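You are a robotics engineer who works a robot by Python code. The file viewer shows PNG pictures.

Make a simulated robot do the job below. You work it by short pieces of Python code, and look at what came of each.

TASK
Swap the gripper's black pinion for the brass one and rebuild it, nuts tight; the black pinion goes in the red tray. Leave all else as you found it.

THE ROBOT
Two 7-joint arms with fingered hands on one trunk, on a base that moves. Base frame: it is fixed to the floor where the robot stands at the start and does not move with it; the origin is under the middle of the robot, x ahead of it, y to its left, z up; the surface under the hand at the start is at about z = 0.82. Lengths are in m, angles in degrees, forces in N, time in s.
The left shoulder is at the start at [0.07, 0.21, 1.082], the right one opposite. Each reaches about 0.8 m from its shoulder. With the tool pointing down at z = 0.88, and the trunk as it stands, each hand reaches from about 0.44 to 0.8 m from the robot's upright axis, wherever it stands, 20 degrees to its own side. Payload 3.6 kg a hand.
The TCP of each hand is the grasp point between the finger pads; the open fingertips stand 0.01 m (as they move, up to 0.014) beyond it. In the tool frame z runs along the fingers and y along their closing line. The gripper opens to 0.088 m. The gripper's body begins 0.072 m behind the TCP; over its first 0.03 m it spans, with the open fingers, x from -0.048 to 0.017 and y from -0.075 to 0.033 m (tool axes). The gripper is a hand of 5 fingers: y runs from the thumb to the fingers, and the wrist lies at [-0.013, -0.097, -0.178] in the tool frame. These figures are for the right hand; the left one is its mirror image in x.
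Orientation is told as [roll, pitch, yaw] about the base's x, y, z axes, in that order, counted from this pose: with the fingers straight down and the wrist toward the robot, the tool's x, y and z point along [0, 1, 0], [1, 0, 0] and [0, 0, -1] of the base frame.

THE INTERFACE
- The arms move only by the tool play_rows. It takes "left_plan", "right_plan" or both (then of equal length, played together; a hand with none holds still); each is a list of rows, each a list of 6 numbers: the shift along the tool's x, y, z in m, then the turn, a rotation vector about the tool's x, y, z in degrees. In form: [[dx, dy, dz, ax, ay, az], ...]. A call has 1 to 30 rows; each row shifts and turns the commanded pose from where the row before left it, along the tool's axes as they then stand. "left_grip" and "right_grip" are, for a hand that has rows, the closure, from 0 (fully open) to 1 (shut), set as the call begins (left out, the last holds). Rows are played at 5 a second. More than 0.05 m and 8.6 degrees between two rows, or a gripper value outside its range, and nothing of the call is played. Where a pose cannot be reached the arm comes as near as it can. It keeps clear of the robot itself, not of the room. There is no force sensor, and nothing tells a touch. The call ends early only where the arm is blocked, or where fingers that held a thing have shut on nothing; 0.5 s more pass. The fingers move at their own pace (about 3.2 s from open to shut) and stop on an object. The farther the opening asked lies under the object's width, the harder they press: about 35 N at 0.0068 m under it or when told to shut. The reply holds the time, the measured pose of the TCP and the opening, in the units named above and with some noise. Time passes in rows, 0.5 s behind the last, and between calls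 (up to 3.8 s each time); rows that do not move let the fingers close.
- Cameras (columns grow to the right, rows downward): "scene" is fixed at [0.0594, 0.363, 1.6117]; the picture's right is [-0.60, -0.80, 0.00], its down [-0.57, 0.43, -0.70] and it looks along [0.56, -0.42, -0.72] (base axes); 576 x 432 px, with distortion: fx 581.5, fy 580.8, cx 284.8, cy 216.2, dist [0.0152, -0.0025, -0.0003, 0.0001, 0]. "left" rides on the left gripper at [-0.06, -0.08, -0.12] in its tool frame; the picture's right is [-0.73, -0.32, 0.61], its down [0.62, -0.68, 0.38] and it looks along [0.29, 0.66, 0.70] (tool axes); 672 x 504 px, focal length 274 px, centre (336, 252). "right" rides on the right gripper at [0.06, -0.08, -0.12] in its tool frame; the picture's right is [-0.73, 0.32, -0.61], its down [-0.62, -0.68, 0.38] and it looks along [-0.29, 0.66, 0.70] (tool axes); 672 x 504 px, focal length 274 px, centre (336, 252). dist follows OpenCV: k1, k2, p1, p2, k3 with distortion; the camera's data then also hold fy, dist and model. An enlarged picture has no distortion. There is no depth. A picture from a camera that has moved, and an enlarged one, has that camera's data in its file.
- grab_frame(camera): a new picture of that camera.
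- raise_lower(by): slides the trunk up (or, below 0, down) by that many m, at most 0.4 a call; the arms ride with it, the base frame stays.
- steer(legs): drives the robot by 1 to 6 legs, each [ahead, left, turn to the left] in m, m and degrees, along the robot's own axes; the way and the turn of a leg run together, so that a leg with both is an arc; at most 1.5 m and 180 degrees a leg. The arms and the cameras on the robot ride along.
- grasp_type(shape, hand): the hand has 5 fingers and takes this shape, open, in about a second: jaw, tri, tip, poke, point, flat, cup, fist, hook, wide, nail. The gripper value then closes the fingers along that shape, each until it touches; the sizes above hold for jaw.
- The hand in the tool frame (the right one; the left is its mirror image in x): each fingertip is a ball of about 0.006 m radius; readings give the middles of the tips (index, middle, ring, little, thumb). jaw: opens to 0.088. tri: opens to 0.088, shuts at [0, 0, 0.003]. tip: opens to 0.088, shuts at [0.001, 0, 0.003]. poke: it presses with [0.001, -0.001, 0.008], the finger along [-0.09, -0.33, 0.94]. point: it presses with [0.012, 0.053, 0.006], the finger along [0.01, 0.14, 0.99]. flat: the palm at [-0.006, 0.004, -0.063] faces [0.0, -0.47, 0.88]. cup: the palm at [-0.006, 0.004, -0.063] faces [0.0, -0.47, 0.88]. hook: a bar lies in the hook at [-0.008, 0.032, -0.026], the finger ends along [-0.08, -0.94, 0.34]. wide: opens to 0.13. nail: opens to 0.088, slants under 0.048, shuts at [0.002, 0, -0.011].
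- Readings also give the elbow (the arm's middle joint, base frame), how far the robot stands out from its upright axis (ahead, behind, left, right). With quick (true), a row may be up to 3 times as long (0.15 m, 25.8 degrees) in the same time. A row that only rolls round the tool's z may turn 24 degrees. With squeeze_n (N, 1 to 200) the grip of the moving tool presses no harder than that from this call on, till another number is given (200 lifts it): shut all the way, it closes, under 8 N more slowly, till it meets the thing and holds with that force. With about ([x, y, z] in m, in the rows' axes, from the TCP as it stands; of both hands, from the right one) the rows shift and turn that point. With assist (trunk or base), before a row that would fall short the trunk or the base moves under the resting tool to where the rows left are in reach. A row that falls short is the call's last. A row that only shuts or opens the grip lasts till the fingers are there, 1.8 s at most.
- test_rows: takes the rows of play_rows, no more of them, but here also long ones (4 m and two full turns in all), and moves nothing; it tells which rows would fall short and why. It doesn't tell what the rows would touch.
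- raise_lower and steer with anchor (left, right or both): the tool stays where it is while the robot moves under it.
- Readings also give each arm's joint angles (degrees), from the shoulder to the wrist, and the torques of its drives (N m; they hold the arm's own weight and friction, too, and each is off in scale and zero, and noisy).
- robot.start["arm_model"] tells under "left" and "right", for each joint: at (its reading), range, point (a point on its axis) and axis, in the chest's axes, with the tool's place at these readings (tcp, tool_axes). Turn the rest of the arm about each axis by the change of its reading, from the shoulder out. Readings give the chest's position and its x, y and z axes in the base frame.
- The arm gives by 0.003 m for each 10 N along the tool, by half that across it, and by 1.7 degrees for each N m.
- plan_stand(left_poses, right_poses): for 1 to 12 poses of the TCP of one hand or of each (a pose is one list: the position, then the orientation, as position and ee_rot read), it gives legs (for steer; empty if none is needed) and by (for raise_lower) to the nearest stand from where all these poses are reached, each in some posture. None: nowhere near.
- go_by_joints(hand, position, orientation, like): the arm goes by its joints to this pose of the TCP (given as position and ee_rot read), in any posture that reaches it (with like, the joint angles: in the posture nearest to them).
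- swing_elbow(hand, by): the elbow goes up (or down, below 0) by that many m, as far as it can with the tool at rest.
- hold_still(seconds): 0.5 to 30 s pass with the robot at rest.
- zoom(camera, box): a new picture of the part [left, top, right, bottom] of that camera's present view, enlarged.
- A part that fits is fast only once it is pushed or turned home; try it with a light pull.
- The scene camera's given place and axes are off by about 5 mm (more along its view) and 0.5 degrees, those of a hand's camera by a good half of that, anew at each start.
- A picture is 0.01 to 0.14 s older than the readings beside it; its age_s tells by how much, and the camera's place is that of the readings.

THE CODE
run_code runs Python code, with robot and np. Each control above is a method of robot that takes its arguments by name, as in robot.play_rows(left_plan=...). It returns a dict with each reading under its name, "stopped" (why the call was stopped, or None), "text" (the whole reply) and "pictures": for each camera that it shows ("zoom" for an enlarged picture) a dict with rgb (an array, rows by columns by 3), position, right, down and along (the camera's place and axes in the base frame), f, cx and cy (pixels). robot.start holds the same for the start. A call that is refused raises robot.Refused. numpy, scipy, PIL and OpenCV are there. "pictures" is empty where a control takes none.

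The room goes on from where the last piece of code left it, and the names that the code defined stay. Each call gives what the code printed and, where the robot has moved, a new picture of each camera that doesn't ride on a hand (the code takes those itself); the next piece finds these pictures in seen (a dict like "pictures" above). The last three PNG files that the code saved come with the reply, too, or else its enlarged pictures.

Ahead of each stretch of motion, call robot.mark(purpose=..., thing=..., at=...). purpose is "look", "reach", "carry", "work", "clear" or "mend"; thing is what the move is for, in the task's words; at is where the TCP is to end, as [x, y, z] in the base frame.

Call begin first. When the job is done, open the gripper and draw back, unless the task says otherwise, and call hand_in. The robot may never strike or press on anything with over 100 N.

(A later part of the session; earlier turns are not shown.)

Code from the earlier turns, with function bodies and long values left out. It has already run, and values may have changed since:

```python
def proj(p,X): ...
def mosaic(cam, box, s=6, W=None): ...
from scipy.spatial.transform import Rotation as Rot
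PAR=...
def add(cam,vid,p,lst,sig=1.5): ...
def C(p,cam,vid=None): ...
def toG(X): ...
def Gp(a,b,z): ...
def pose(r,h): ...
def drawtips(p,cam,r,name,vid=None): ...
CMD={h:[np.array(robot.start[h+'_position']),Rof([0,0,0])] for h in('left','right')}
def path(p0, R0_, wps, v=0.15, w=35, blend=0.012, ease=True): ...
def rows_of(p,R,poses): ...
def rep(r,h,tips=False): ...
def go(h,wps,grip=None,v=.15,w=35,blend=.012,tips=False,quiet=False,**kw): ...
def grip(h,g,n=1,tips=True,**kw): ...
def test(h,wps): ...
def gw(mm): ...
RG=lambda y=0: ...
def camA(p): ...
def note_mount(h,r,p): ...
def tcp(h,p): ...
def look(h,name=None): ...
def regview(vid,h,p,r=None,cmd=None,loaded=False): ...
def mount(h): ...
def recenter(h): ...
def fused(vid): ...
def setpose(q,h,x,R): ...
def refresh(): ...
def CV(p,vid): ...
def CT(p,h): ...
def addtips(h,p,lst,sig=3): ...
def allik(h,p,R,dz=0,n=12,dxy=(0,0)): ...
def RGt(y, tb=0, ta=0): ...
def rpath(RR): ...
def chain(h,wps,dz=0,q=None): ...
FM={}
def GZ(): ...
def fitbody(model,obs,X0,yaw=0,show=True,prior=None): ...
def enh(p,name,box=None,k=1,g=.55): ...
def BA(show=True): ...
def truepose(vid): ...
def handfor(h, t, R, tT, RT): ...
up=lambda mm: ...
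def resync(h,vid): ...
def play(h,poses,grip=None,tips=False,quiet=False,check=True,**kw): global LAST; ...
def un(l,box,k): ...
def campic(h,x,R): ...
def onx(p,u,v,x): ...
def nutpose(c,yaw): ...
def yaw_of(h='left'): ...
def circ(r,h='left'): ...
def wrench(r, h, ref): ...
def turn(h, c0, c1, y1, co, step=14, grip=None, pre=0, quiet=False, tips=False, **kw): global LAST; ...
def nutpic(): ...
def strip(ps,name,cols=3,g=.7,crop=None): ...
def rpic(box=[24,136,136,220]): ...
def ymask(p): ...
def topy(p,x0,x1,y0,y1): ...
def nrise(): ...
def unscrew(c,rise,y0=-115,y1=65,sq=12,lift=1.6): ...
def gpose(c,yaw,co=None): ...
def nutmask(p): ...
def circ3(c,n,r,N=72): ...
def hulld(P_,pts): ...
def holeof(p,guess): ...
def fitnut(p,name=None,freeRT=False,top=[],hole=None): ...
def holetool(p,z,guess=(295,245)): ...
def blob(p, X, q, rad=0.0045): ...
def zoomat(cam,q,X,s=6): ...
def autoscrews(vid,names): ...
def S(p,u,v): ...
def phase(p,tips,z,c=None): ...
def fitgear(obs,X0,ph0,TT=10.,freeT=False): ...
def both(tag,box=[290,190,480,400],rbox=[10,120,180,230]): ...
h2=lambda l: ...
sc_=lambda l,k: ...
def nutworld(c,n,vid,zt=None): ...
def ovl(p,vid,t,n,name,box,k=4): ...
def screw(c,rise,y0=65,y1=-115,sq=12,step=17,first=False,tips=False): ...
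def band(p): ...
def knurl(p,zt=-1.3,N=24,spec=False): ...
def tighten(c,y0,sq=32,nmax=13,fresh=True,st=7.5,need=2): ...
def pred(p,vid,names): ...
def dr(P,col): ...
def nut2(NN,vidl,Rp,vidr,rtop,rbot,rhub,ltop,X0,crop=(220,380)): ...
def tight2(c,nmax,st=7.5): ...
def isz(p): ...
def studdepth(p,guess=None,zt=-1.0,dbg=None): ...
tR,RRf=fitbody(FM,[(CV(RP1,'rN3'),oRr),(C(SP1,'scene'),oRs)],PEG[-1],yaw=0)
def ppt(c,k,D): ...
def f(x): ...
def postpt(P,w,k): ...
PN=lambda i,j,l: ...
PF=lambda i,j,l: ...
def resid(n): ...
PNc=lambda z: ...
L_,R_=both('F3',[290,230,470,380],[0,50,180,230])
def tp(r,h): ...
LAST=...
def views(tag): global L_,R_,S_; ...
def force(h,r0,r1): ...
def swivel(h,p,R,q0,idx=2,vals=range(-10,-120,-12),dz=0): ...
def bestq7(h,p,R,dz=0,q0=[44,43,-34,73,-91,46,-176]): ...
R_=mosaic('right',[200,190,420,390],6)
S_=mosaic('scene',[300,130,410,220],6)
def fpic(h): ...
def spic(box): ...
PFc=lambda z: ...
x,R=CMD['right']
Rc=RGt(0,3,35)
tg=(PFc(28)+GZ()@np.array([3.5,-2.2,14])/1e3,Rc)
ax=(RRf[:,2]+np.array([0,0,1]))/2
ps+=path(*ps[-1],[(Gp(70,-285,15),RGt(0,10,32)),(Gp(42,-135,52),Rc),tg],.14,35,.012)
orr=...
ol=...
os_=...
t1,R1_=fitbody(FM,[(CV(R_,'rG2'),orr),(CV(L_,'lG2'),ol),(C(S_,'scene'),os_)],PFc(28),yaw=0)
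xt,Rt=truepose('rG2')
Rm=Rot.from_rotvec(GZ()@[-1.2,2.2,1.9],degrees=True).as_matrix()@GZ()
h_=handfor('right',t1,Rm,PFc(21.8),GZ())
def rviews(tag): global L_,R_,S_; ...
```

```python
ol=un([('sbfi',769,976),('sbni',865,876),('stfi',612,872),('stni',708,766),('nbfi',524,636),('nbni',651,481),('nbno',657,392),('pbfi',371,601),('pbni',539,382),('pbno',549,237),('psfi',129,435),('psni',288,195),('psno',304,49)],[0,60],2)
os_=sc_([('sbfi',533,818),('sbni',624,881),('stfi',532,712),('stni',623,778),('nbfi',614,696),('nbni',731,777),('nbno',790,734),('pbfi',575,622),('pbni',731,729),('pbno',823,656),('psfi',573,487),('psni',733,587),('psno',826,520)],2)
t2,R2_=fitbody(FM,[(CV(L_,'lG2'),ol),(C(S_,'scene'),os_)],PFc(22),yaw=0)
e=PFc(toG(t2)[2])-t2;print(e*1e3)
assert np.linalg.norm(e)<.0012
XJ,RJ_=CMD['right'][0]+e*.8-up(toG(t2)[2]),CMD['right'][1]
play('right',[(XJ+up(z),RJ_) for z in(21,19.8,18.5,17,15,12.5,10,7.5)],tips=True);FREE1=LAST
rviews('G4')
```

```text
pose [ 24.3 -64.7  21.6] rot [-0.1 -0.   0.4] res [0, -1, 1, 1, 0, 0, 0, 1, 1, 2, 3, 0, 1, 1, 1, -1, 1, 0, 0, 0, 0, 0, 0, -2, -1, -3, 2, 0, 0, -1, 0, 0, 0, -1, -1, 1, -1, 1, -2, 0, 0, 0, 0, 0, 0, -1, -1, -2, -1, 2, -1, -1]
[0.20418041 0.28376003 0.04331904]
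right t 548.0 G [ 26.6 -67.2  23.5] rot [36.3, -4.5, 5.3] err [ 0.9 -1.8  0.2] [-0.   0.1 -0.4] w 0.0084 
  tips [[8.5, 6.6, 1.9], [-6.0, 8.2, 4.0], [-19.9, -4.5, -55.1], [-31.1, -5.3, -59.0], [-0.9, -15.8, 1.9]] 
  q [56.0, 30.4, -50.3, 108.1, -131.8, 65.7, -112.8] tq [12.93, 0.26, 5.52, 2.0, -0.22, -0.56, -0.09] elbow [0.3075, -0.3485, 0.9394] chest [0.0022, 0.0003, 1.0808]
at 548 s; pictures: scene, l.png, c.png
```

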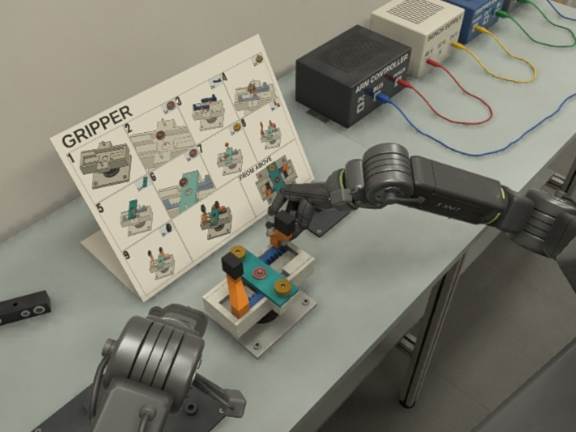

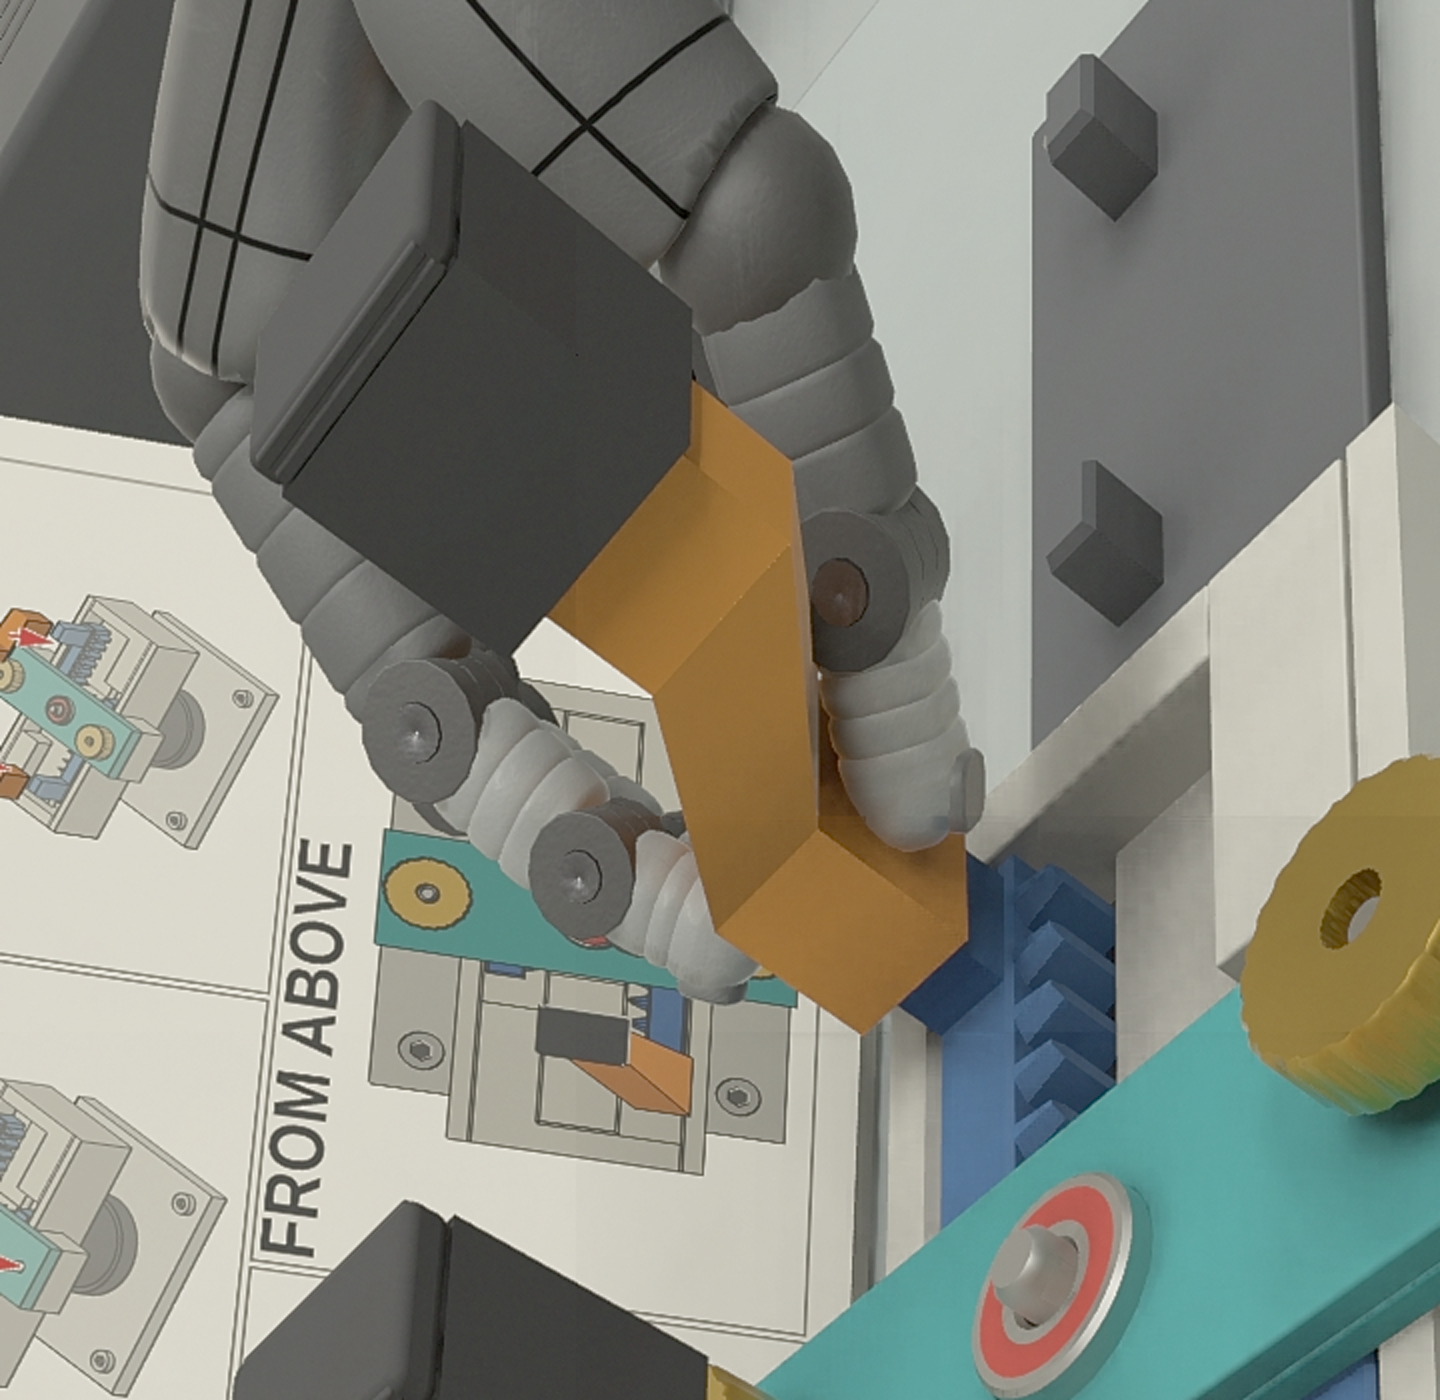

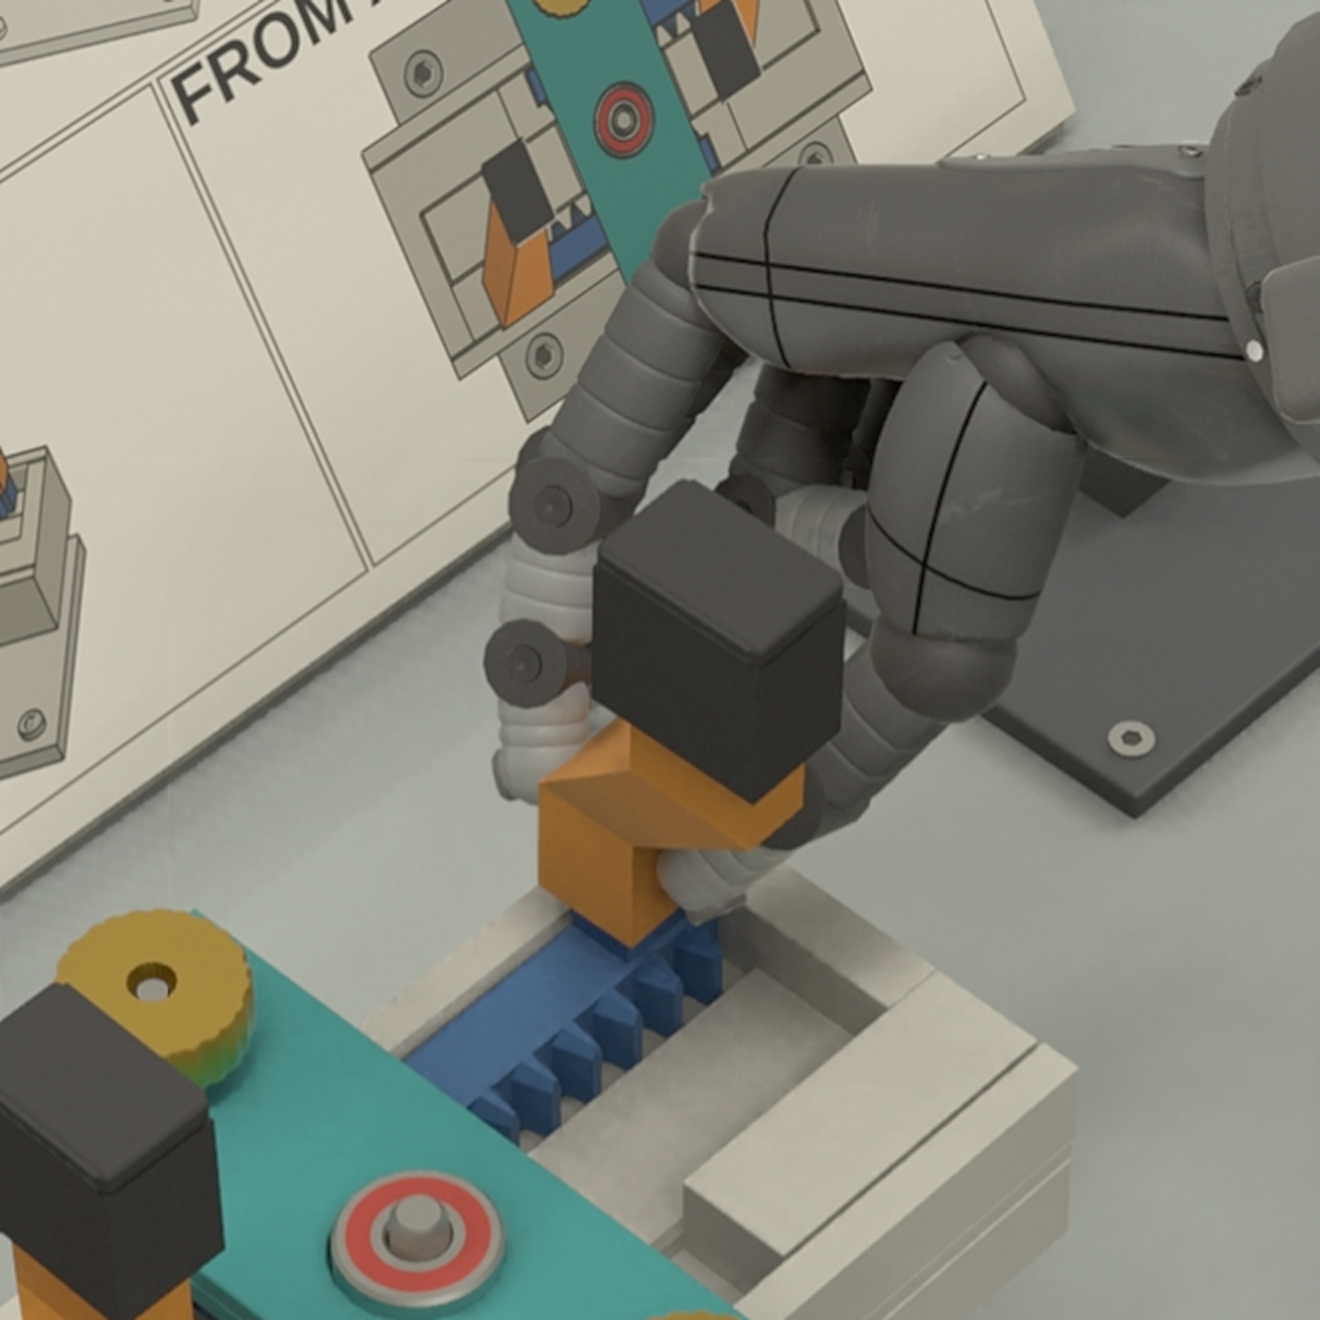

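```python
XJ=XJ+GZ()@[.0004,.0008,0]
robot.mark(purpose='work',thing='right finger',at=XJ.tolist())
play('right',[(XJ+up(z),RJ_) for z in(5.5,3.5,2,.5,-1,-2.4,-3.7,-5)],tips=True,grip=1,squeeze_n=24);print(force('right',FREE1,LAST))
rviews('G5')
```

```text
right t 549.9 G [ 26.7 -65.8  15.5] rot [36.5, -4.8, 5.4] err [ 0.6 -1.2  4.7] [ 0.2 -0.2 -0.3] w 0.0069 
  tips [[8.5, 6.6, 1.9], [-9.0, 8.4, 4.5], [-19.9, -4.5, -55.1], [-31.1, -5.3, -59.0], [-0.4, -14.7, 1.9]] 
  q [55.1, 30.5, -50.8, 107.7, -132.6, 64.2, -113.1] tq [8.89, 1.58, 2.27, 0.05, -0.09, 0.9, -0.42] elbow [0.305, -0.348, 0.9395] chest [0.0016, 0.0015, 1.0802]
[-0.4 -1.  -8.5]
at 550 s; pictures: scene, l.png, c.png
```

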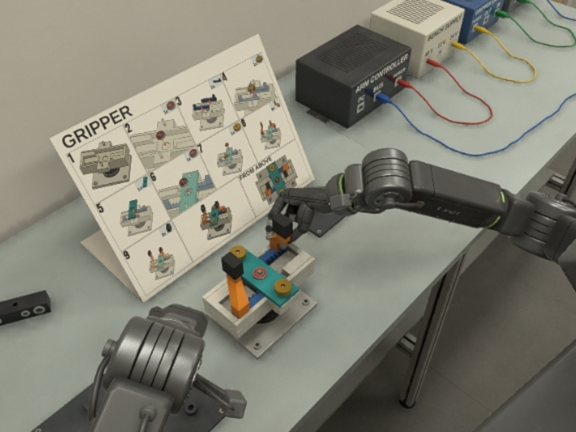

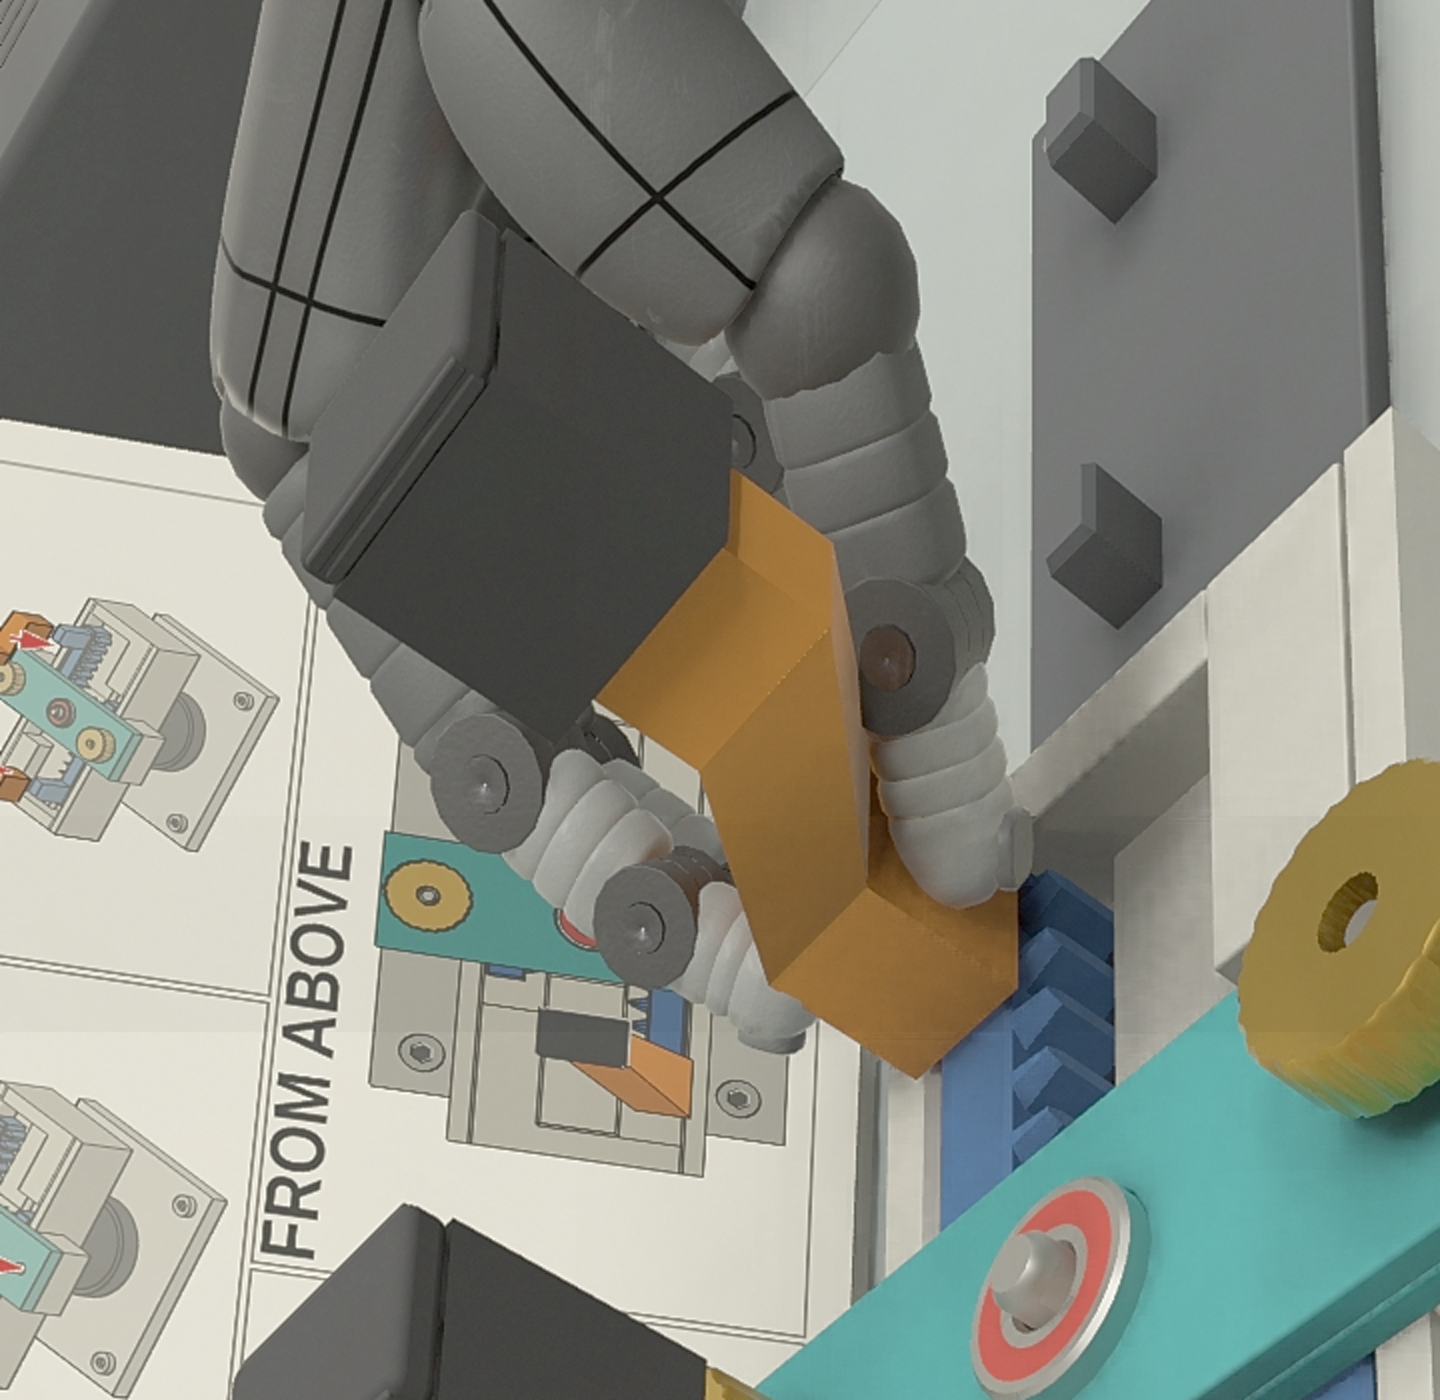

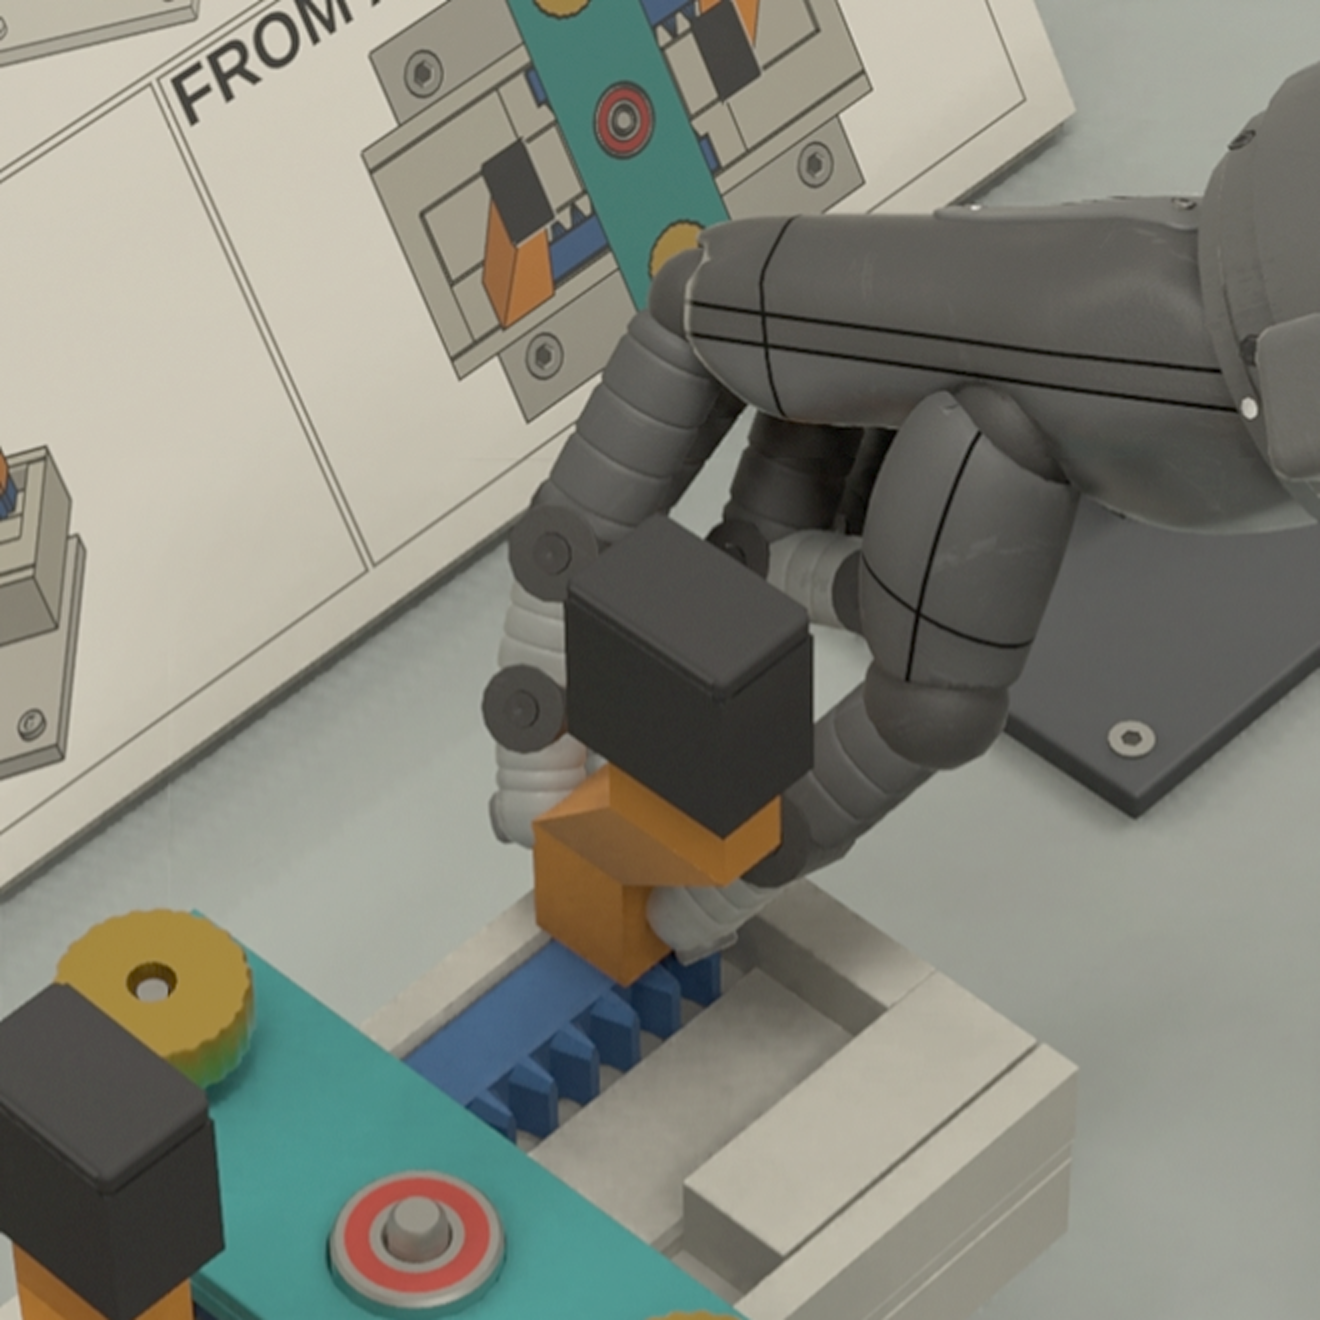

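```python
sh=lambda l,d:[(k,u+d[0],v+d[1]) for k,u,v in l]
ol=un(sh([('sbfi',917,1079),('sbni',1017,984),('stfi',771,984),('stni',868,888),('nbfi',701,770),('nbni',830,626),('nbno',834,543),('pbfi',557,744),('pbni',727,540),('pbno',733,398),('psfi',336,595),('psni',495,375),('psno',505,229)],(2,-3)),[0,60],2)
os_=sc_([('sbfi',536,925),('sbni',625,987),('stfi',533,822),('stni',623,885),('nbfi',610,804),('nbni',723,885),('nbno',781,842),('pbfi',569,731),('pbni',722,839),('pbno',813,768),('psfi',565,599),('psni',720,700),('psno',813,632)],2)
t5,R5_=fitbody(FM,[(CV(L_,'lG2'),ol),(C(S_,'scene'),os_)],PFc(0),yaw=0)
def lp(): return robot.zoom(camera='left',box=[290,60,402,144])['pictures']['zoom']
p0=lp()
play('right',[(XJ+up(z),RJ_) for z in(-6.2,-7.3,-8.3)],tips=True);print(force('right',FREE1,LAST));p1=lp()
rviews('G6')
```

```text
pose [ 24.3 -64.6   0.3] rot [-0.2  0.9  0.2] res [1, -1, 0, 2, 1, 0, 0, 0, 0, 3, 1, 2, 0, 0, 0, -1, 0, 1, -1, 1, -2, 0, 0, -1, -1, -1, 1, -1, 0, -1, 0, 0, -1, -1, -1, 2, 1, 1, -1, 0, 1, 1, 1, -1, 1, -2, 0, 0, 0, 2, 0, -1]
right t 550.9 G [ 27.3 -67.6  13.4] rot [36.6, -4.9, 5.3] err [ 1.2 -3.   5.9] [ 0.3 -0.3 -0.4] w 0.006 
  tips [[8.5, 6.6, 1.9], [-5.9, 6.5, 2.8], [-19.9, -4.5, -55.1], [-31.1, -5.3, -59.0], [0.5, -14.7, 1.9]] 
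  q [54.8, 30.6, -50.8, 107.7, -132.7, 64.0, -113.1] tq [6.5, 0.84, -0.18, 0.17, 0.48, 1.74, -0.5] elbow [0.3055, -0.3467, 0.9354] chest [0.0013, 0.0011, 1.0802]
[ -3.4   0.  -13. ]
at 551 s; pictures: scene, l.png, c.png
```

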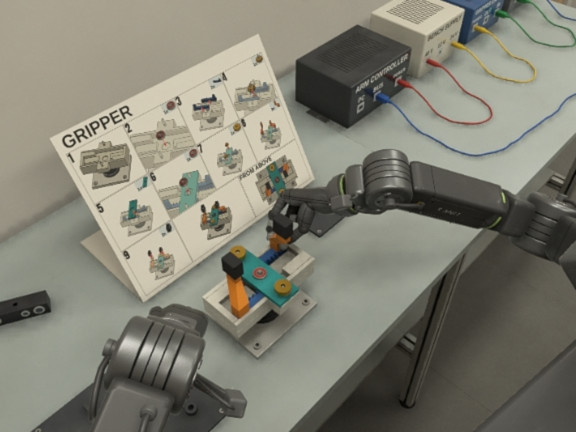

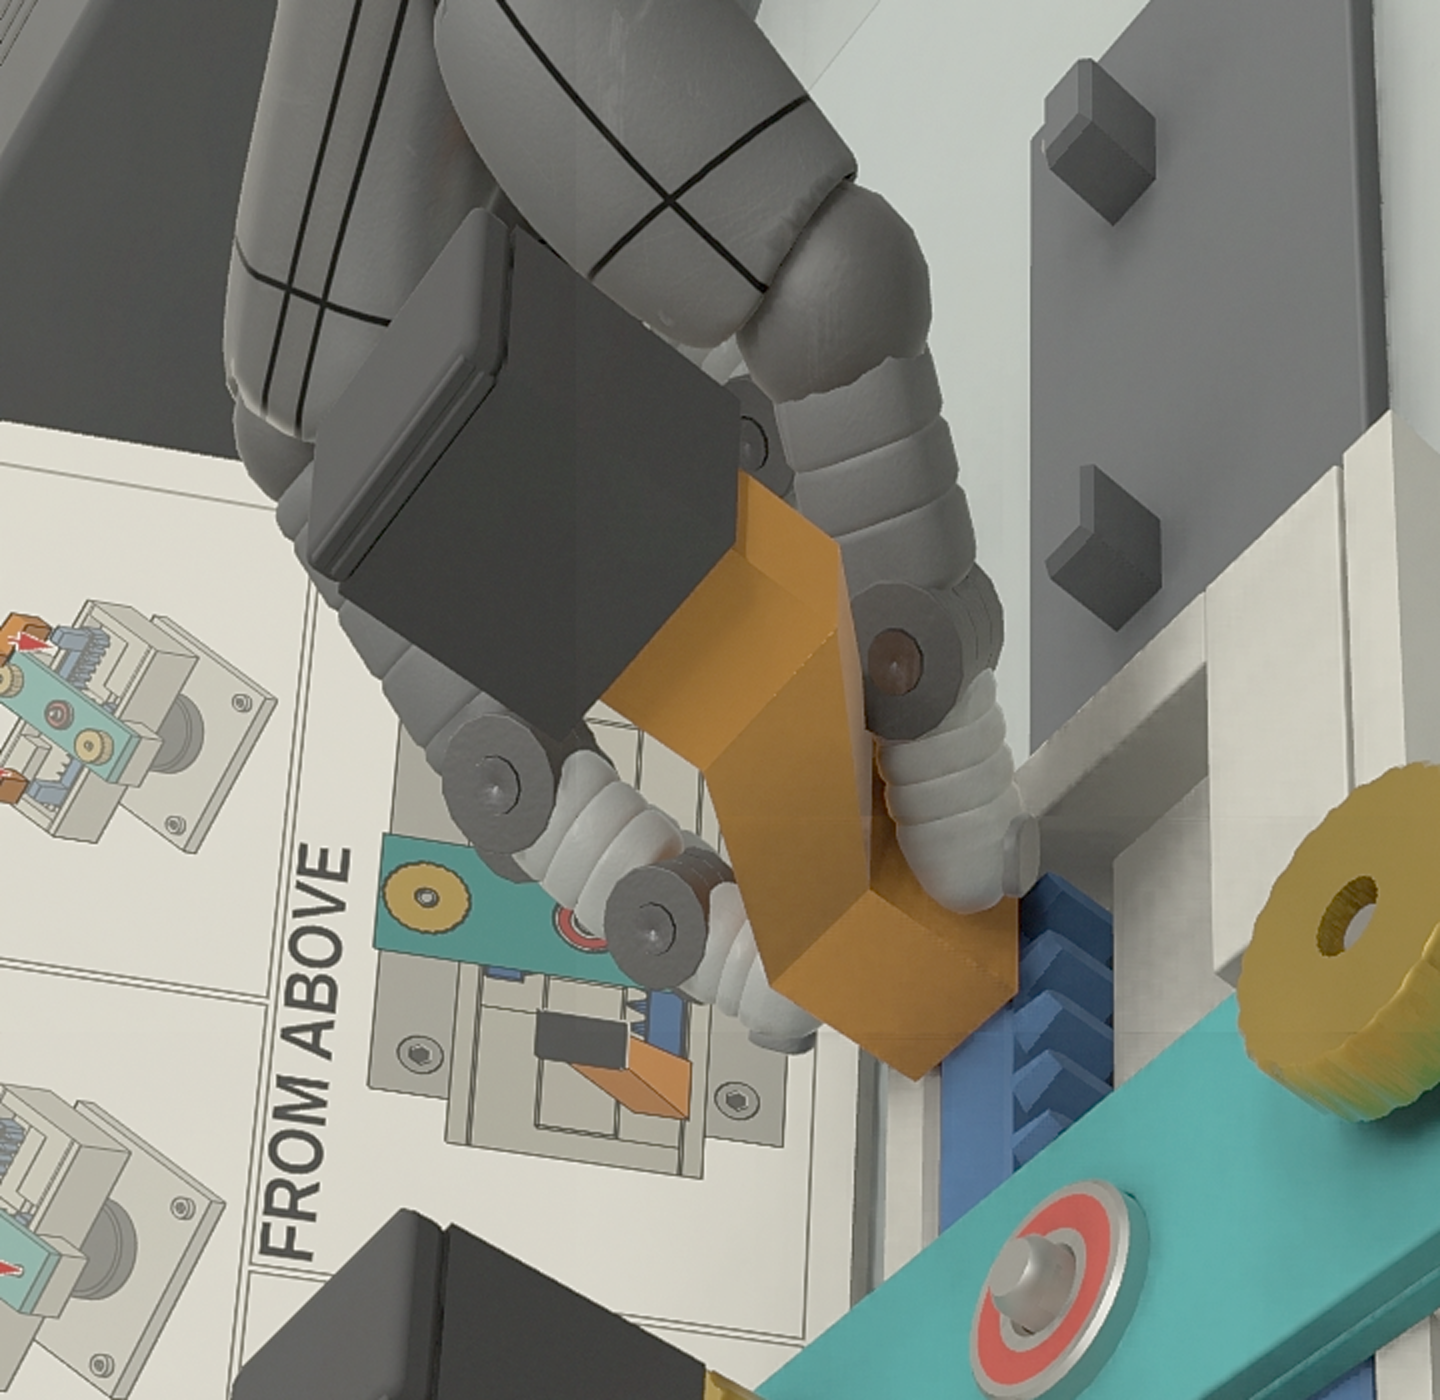

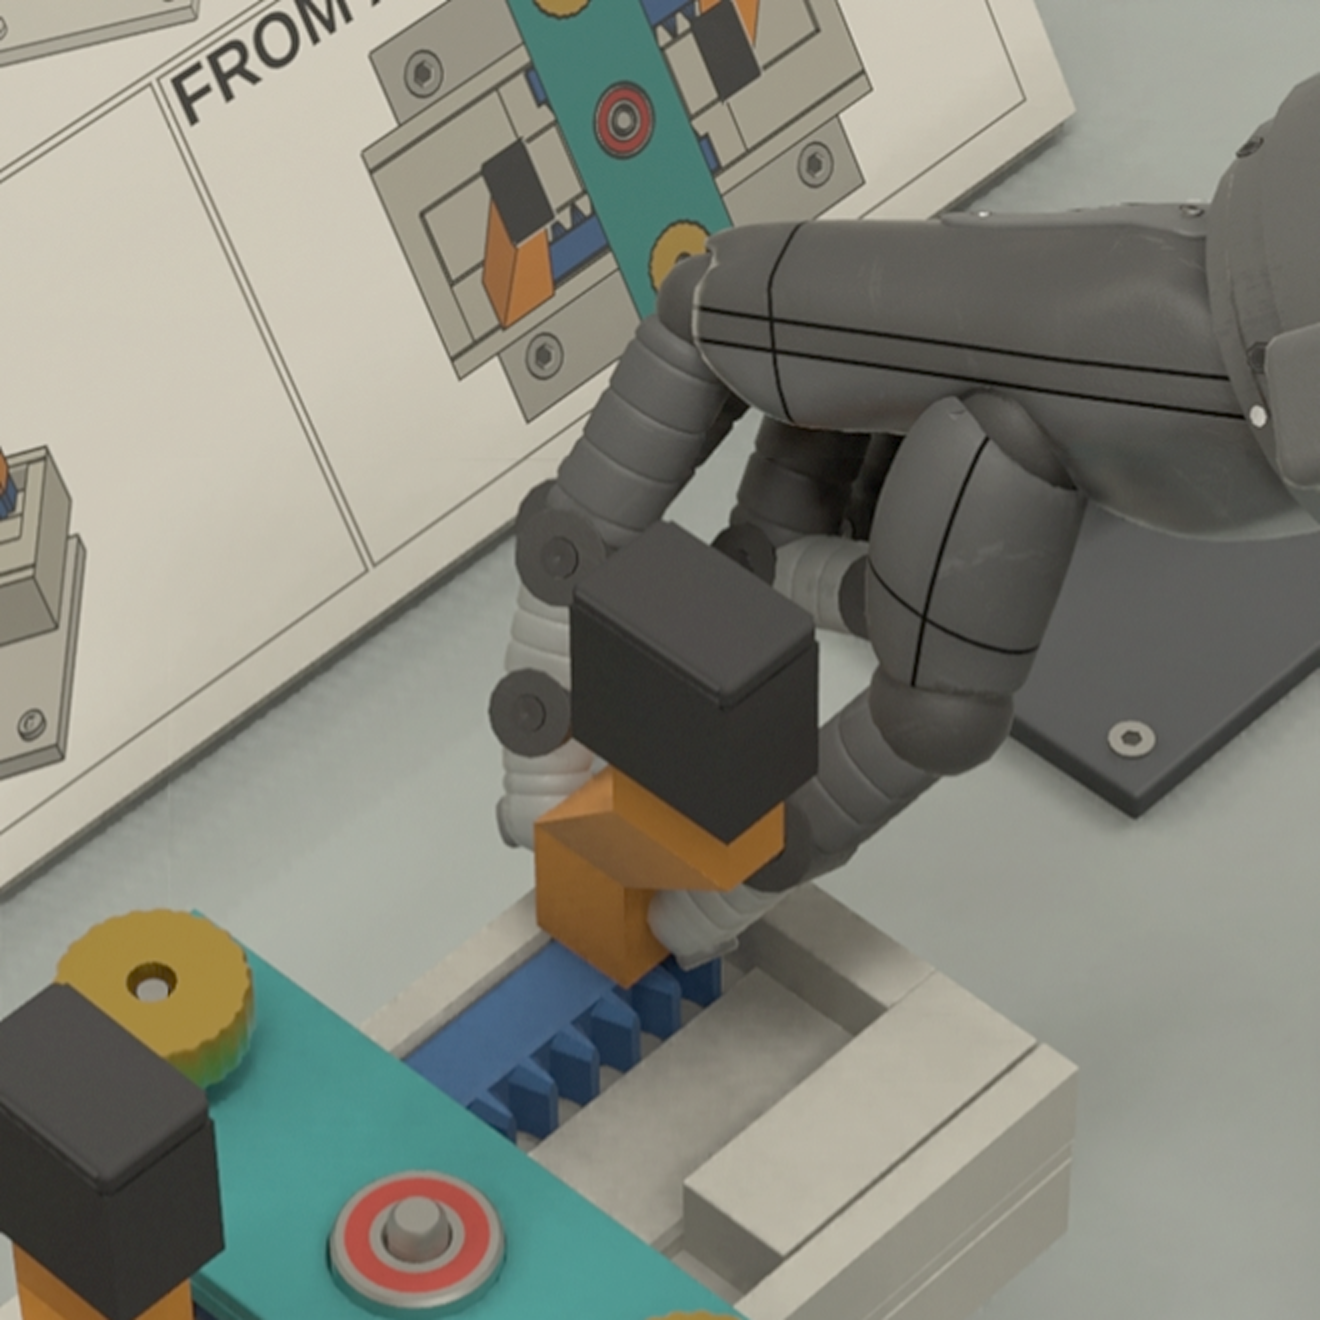

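```python
s1=spic([250,205,322,259])
play('right',[(XJ+up(z),RJ_) for z in(-6,-3,-.8,.9)],tips=True);print(force('right',FREE1,LAST));p2=lp();s2=spic([250,205,322,259])
strip([p1,p2],'a.png',2,g=.6);strip([s1,s2],'b.png',2)
```

```text
right t 552.1 G [ 26.8 -66.   14.4] rot [36.4, -4.5, 5.2] err [ 0.7 -1.4 -2.3] [ 0.1  0.1 -0.5] w 0.0059 
  tips [[8.0, 6.8, 3.0], [-5.3, 8.0, 3.2], [-19.9, -4.5, -55.1], [-31.1, -5.3, -59.0], [0.2, -14.9, 1.7]] 
  q [55.4, 30.4, -50.9, 107.9, -132.5, 64.9, -112.7] tq [14.16, -0.64, 5.75, 2.5, -0.17, -0.62, -0.07] elbow [0.3061, -0.3478, 0.9405] chest [0.0026, 0.0004, 1.0807]
[-0.9  0.   1.5]
at 552 s; pictures: scene, a.png, b.png
```

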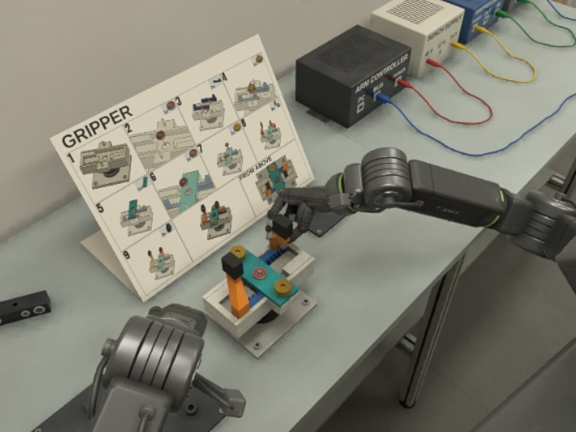

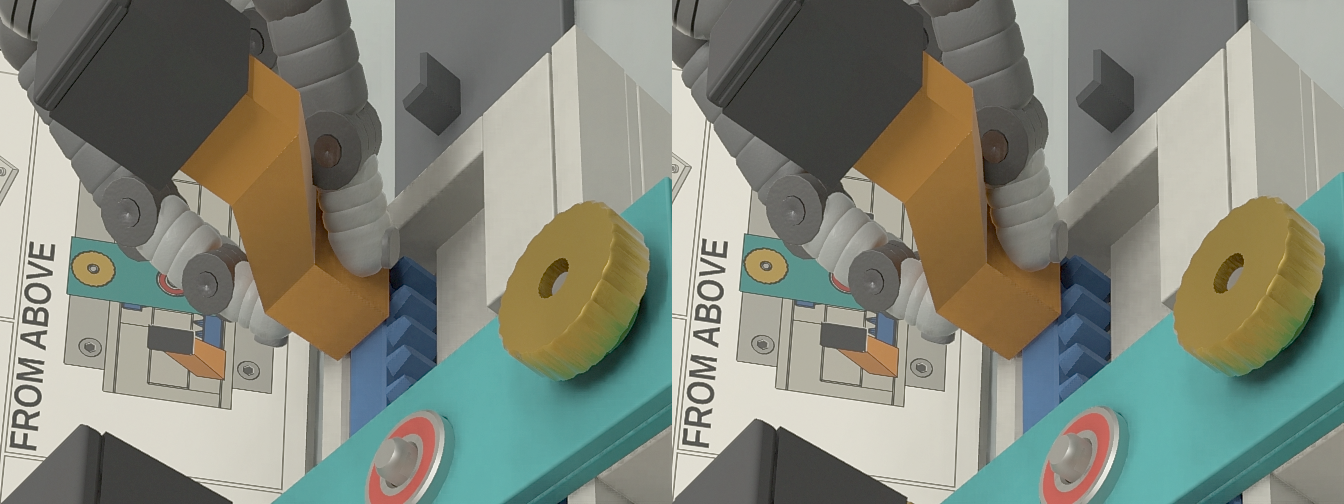

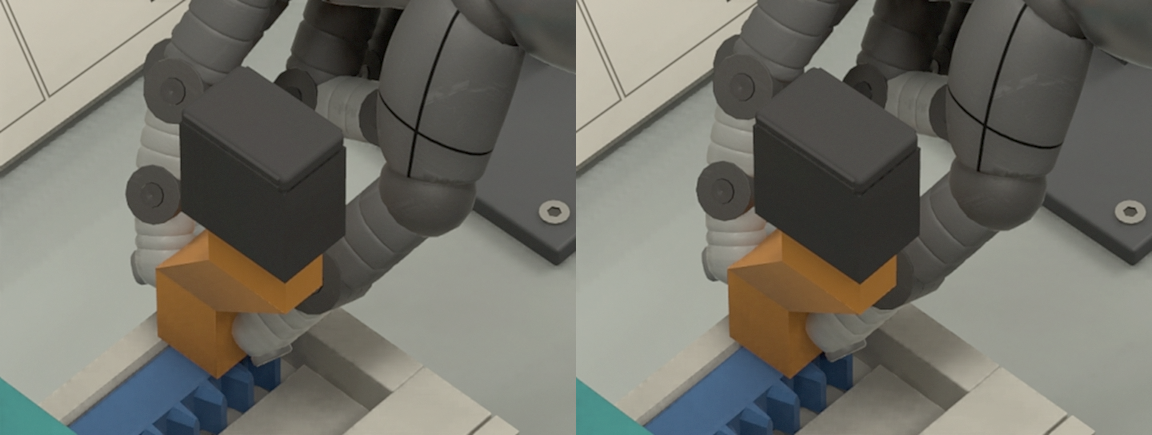

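```python
B_=GZ()@[0,.001,0]
robot.mark(purpose='work',thing='right finger',at=(XJ+B_*9.3).tolist())
s1=spic([195,205,335,310])
play('right',[(XJ+up(z)+B_*b,RJ_) for z,b in((-.4,.7),(-.8,2.5),(-.8,4.5),(-.8,6.5),(-.8,8.3),(-.8,9.3))],tips=True);print(force('right',FREE1,LAST))
s2=spic([195,205,335,310]);strip([s1,s2],'b.png',2)
L_=mosaic('left',[270,20,430,200],6);enh(L_,'l.png',None,1,.6)
```

```text
right t 553.8 G [ 27.3 -56.   16.5] rot [36.4, -4.6, 5.3] err [ 1.2 -0.7  1.5] [ 0.1 -0.  -0.4] w 0.0068 
  tips [[8.0, 6.8, 3.0], [-10.8, 7.2, 4.1], [-19.9, -4.5, -55.1], [-31.1, -5.3, -59.0], [-0.8, -16.1, 1.9]] 
  q [55.7, 29.1, -51.5, 107.5, -133.5, 65.0, -112.0] tq [11.7, -0.07, 4.53, 1.37, -0.09, -0.31, -0.15] elbow [0.3122, -0.3407, 0.9379] chest [0.0024, 0.0022, 1.0811]
[ 0.7  1.2 -2.7]
at 554 s; pictures: scene, b.png, l.png
```

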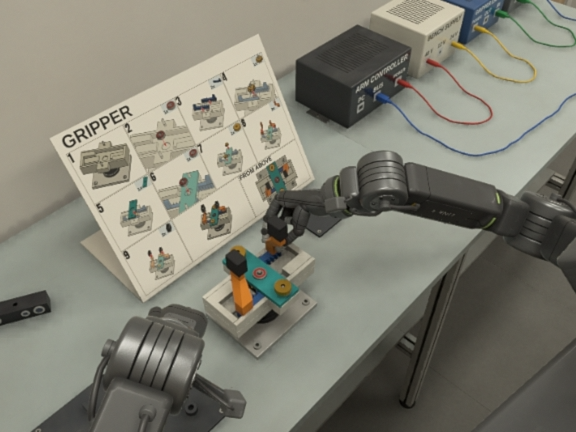

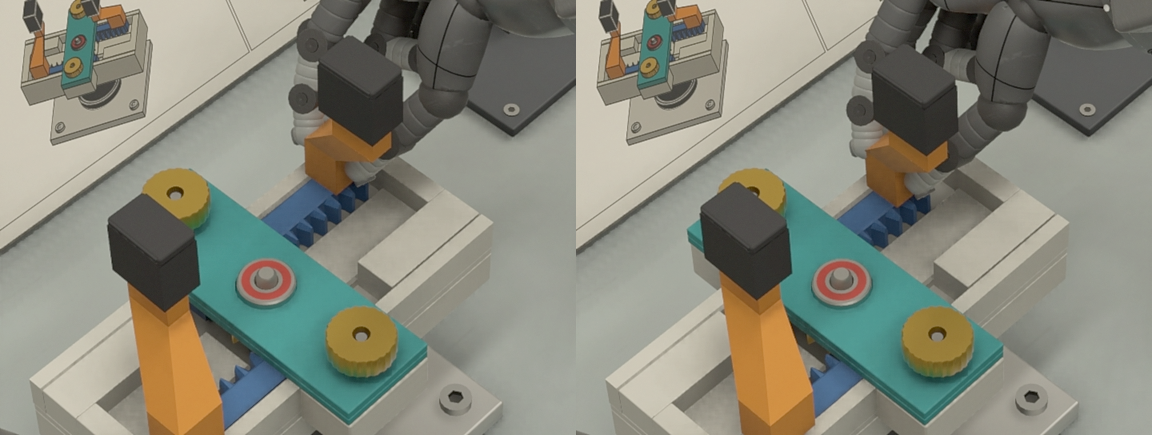

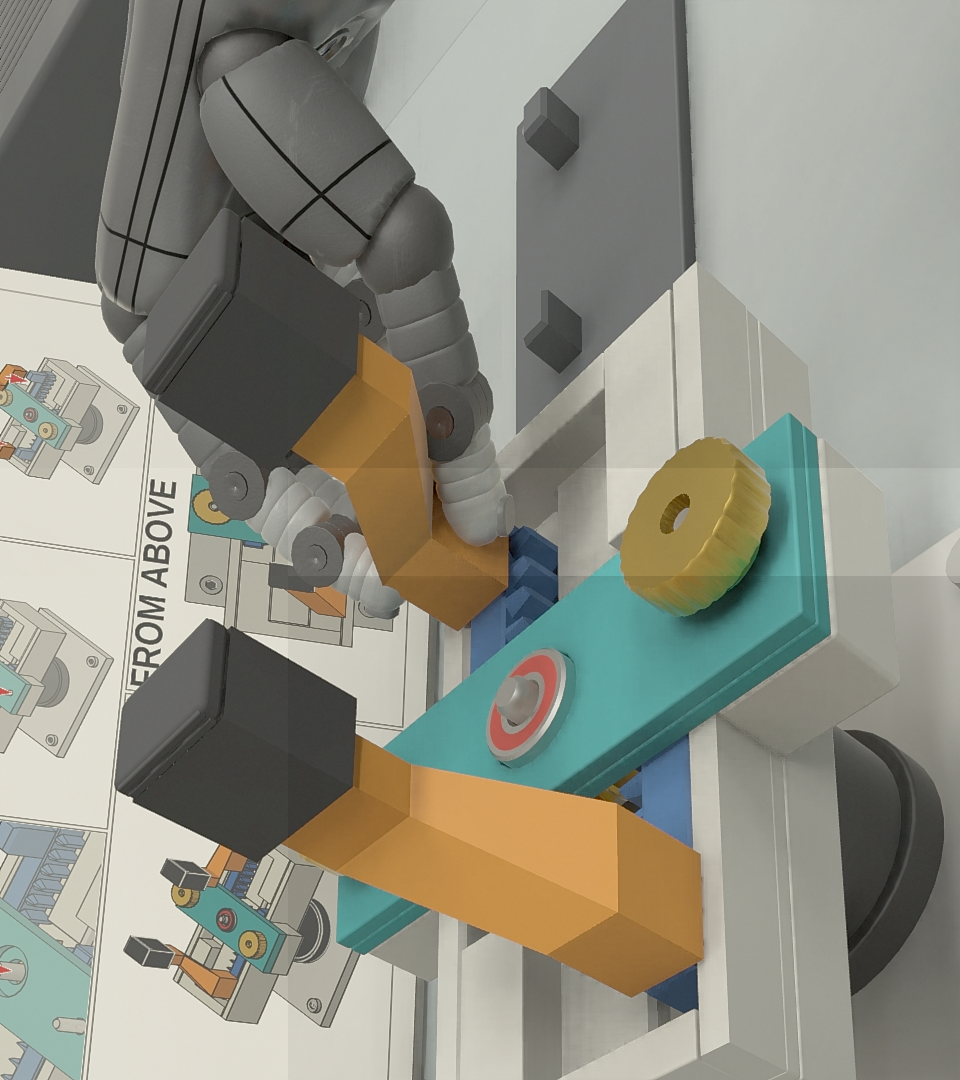

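```python
RREST=(Gp(-50,-220,110),RGt(0,5,36))
robot.mark(purpose='clear',thing='right finger',at=RREST[0].tolist())
grip('right',gw(36),1,squeeze_n=200)
x,R=CMD['right']
go('right',[(x+R@[-.004,-.001,-.007],R),(x+R@[-.012,-.002,-.028],R),(x+R@[-.022,-.006,-.07],R),RREST],grip=gw(50),v=.11,blend=.005,tips=True)
p=look('right','r0.png');regview('rEnd','right',p);print(proj(CV(p,'rEnd'),Gp(0,0,30)))
SE=mosaic('scene',[190,200,330,365],6);enh(SE,'c.png',None,1.5,.7)
LE2=mosaic('left',[270,20,430,200],6);enh(LE2,'l.png',None,1.4,.6)
```

```text
right t 555.7 G [ 26.7 -57.3  14.9] rot [36.3, -4.5, 5.4] err [ 0.6 -2.  -0.1] [-0.   0.1 -0.3] w 0.0366 
  tips [[7.0, 23.7, 2.8], [-8.1, 24.2, 3.0], [-20.3, -4.7, -47.0], [-31.4, -5.7, -53.7], [-0.7, -25.2, 1.6]] 
  q [55.6, 29.0, -51.6, 107.6, -133.7, 65.1, -111.8] tq [13.75, -0.49, 5.72, 2.05, -0.19, -0.62, -0.13] elbow [0.3091, -0.3398, 0.9381] chest [0.0029, 0.0019, 1.0811]
right t 558.4 G [ -49.7 -221.8  110.3] rot [36.4, -4.0, 6.1] err [ 0.3 -1.8  0.3] [ 0.3  0.  -0.4] w 0.0485 
  tips [[7.5, 31.4, 2.9], [-8.0, 31.6, 3.3], [-20.3, -4.7, -47.0], [-31.4, -5.7, -53.7], [-0.4, -32.1, 2.5]] 
  q [54.9, 58.1, -32.6, 118.2, -100.9, 68.3, -125.6] tq [11.13, 3.03, 6.13, 0.18, -0.01, -0.57, -0.15] elbow [0.2277, -0.4633, 0.9999] chest [0.0019, -0.0007, 1.0806]
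  cam-tcp [ -49.  -220.8  110.2] [36.38 -3.95  6.2 ] mount [  59.9  -78.5 -119.4]
[132.40552697 252.88639766]
at 558 s; pictures: scene, r0.png, c.png, l.png
```

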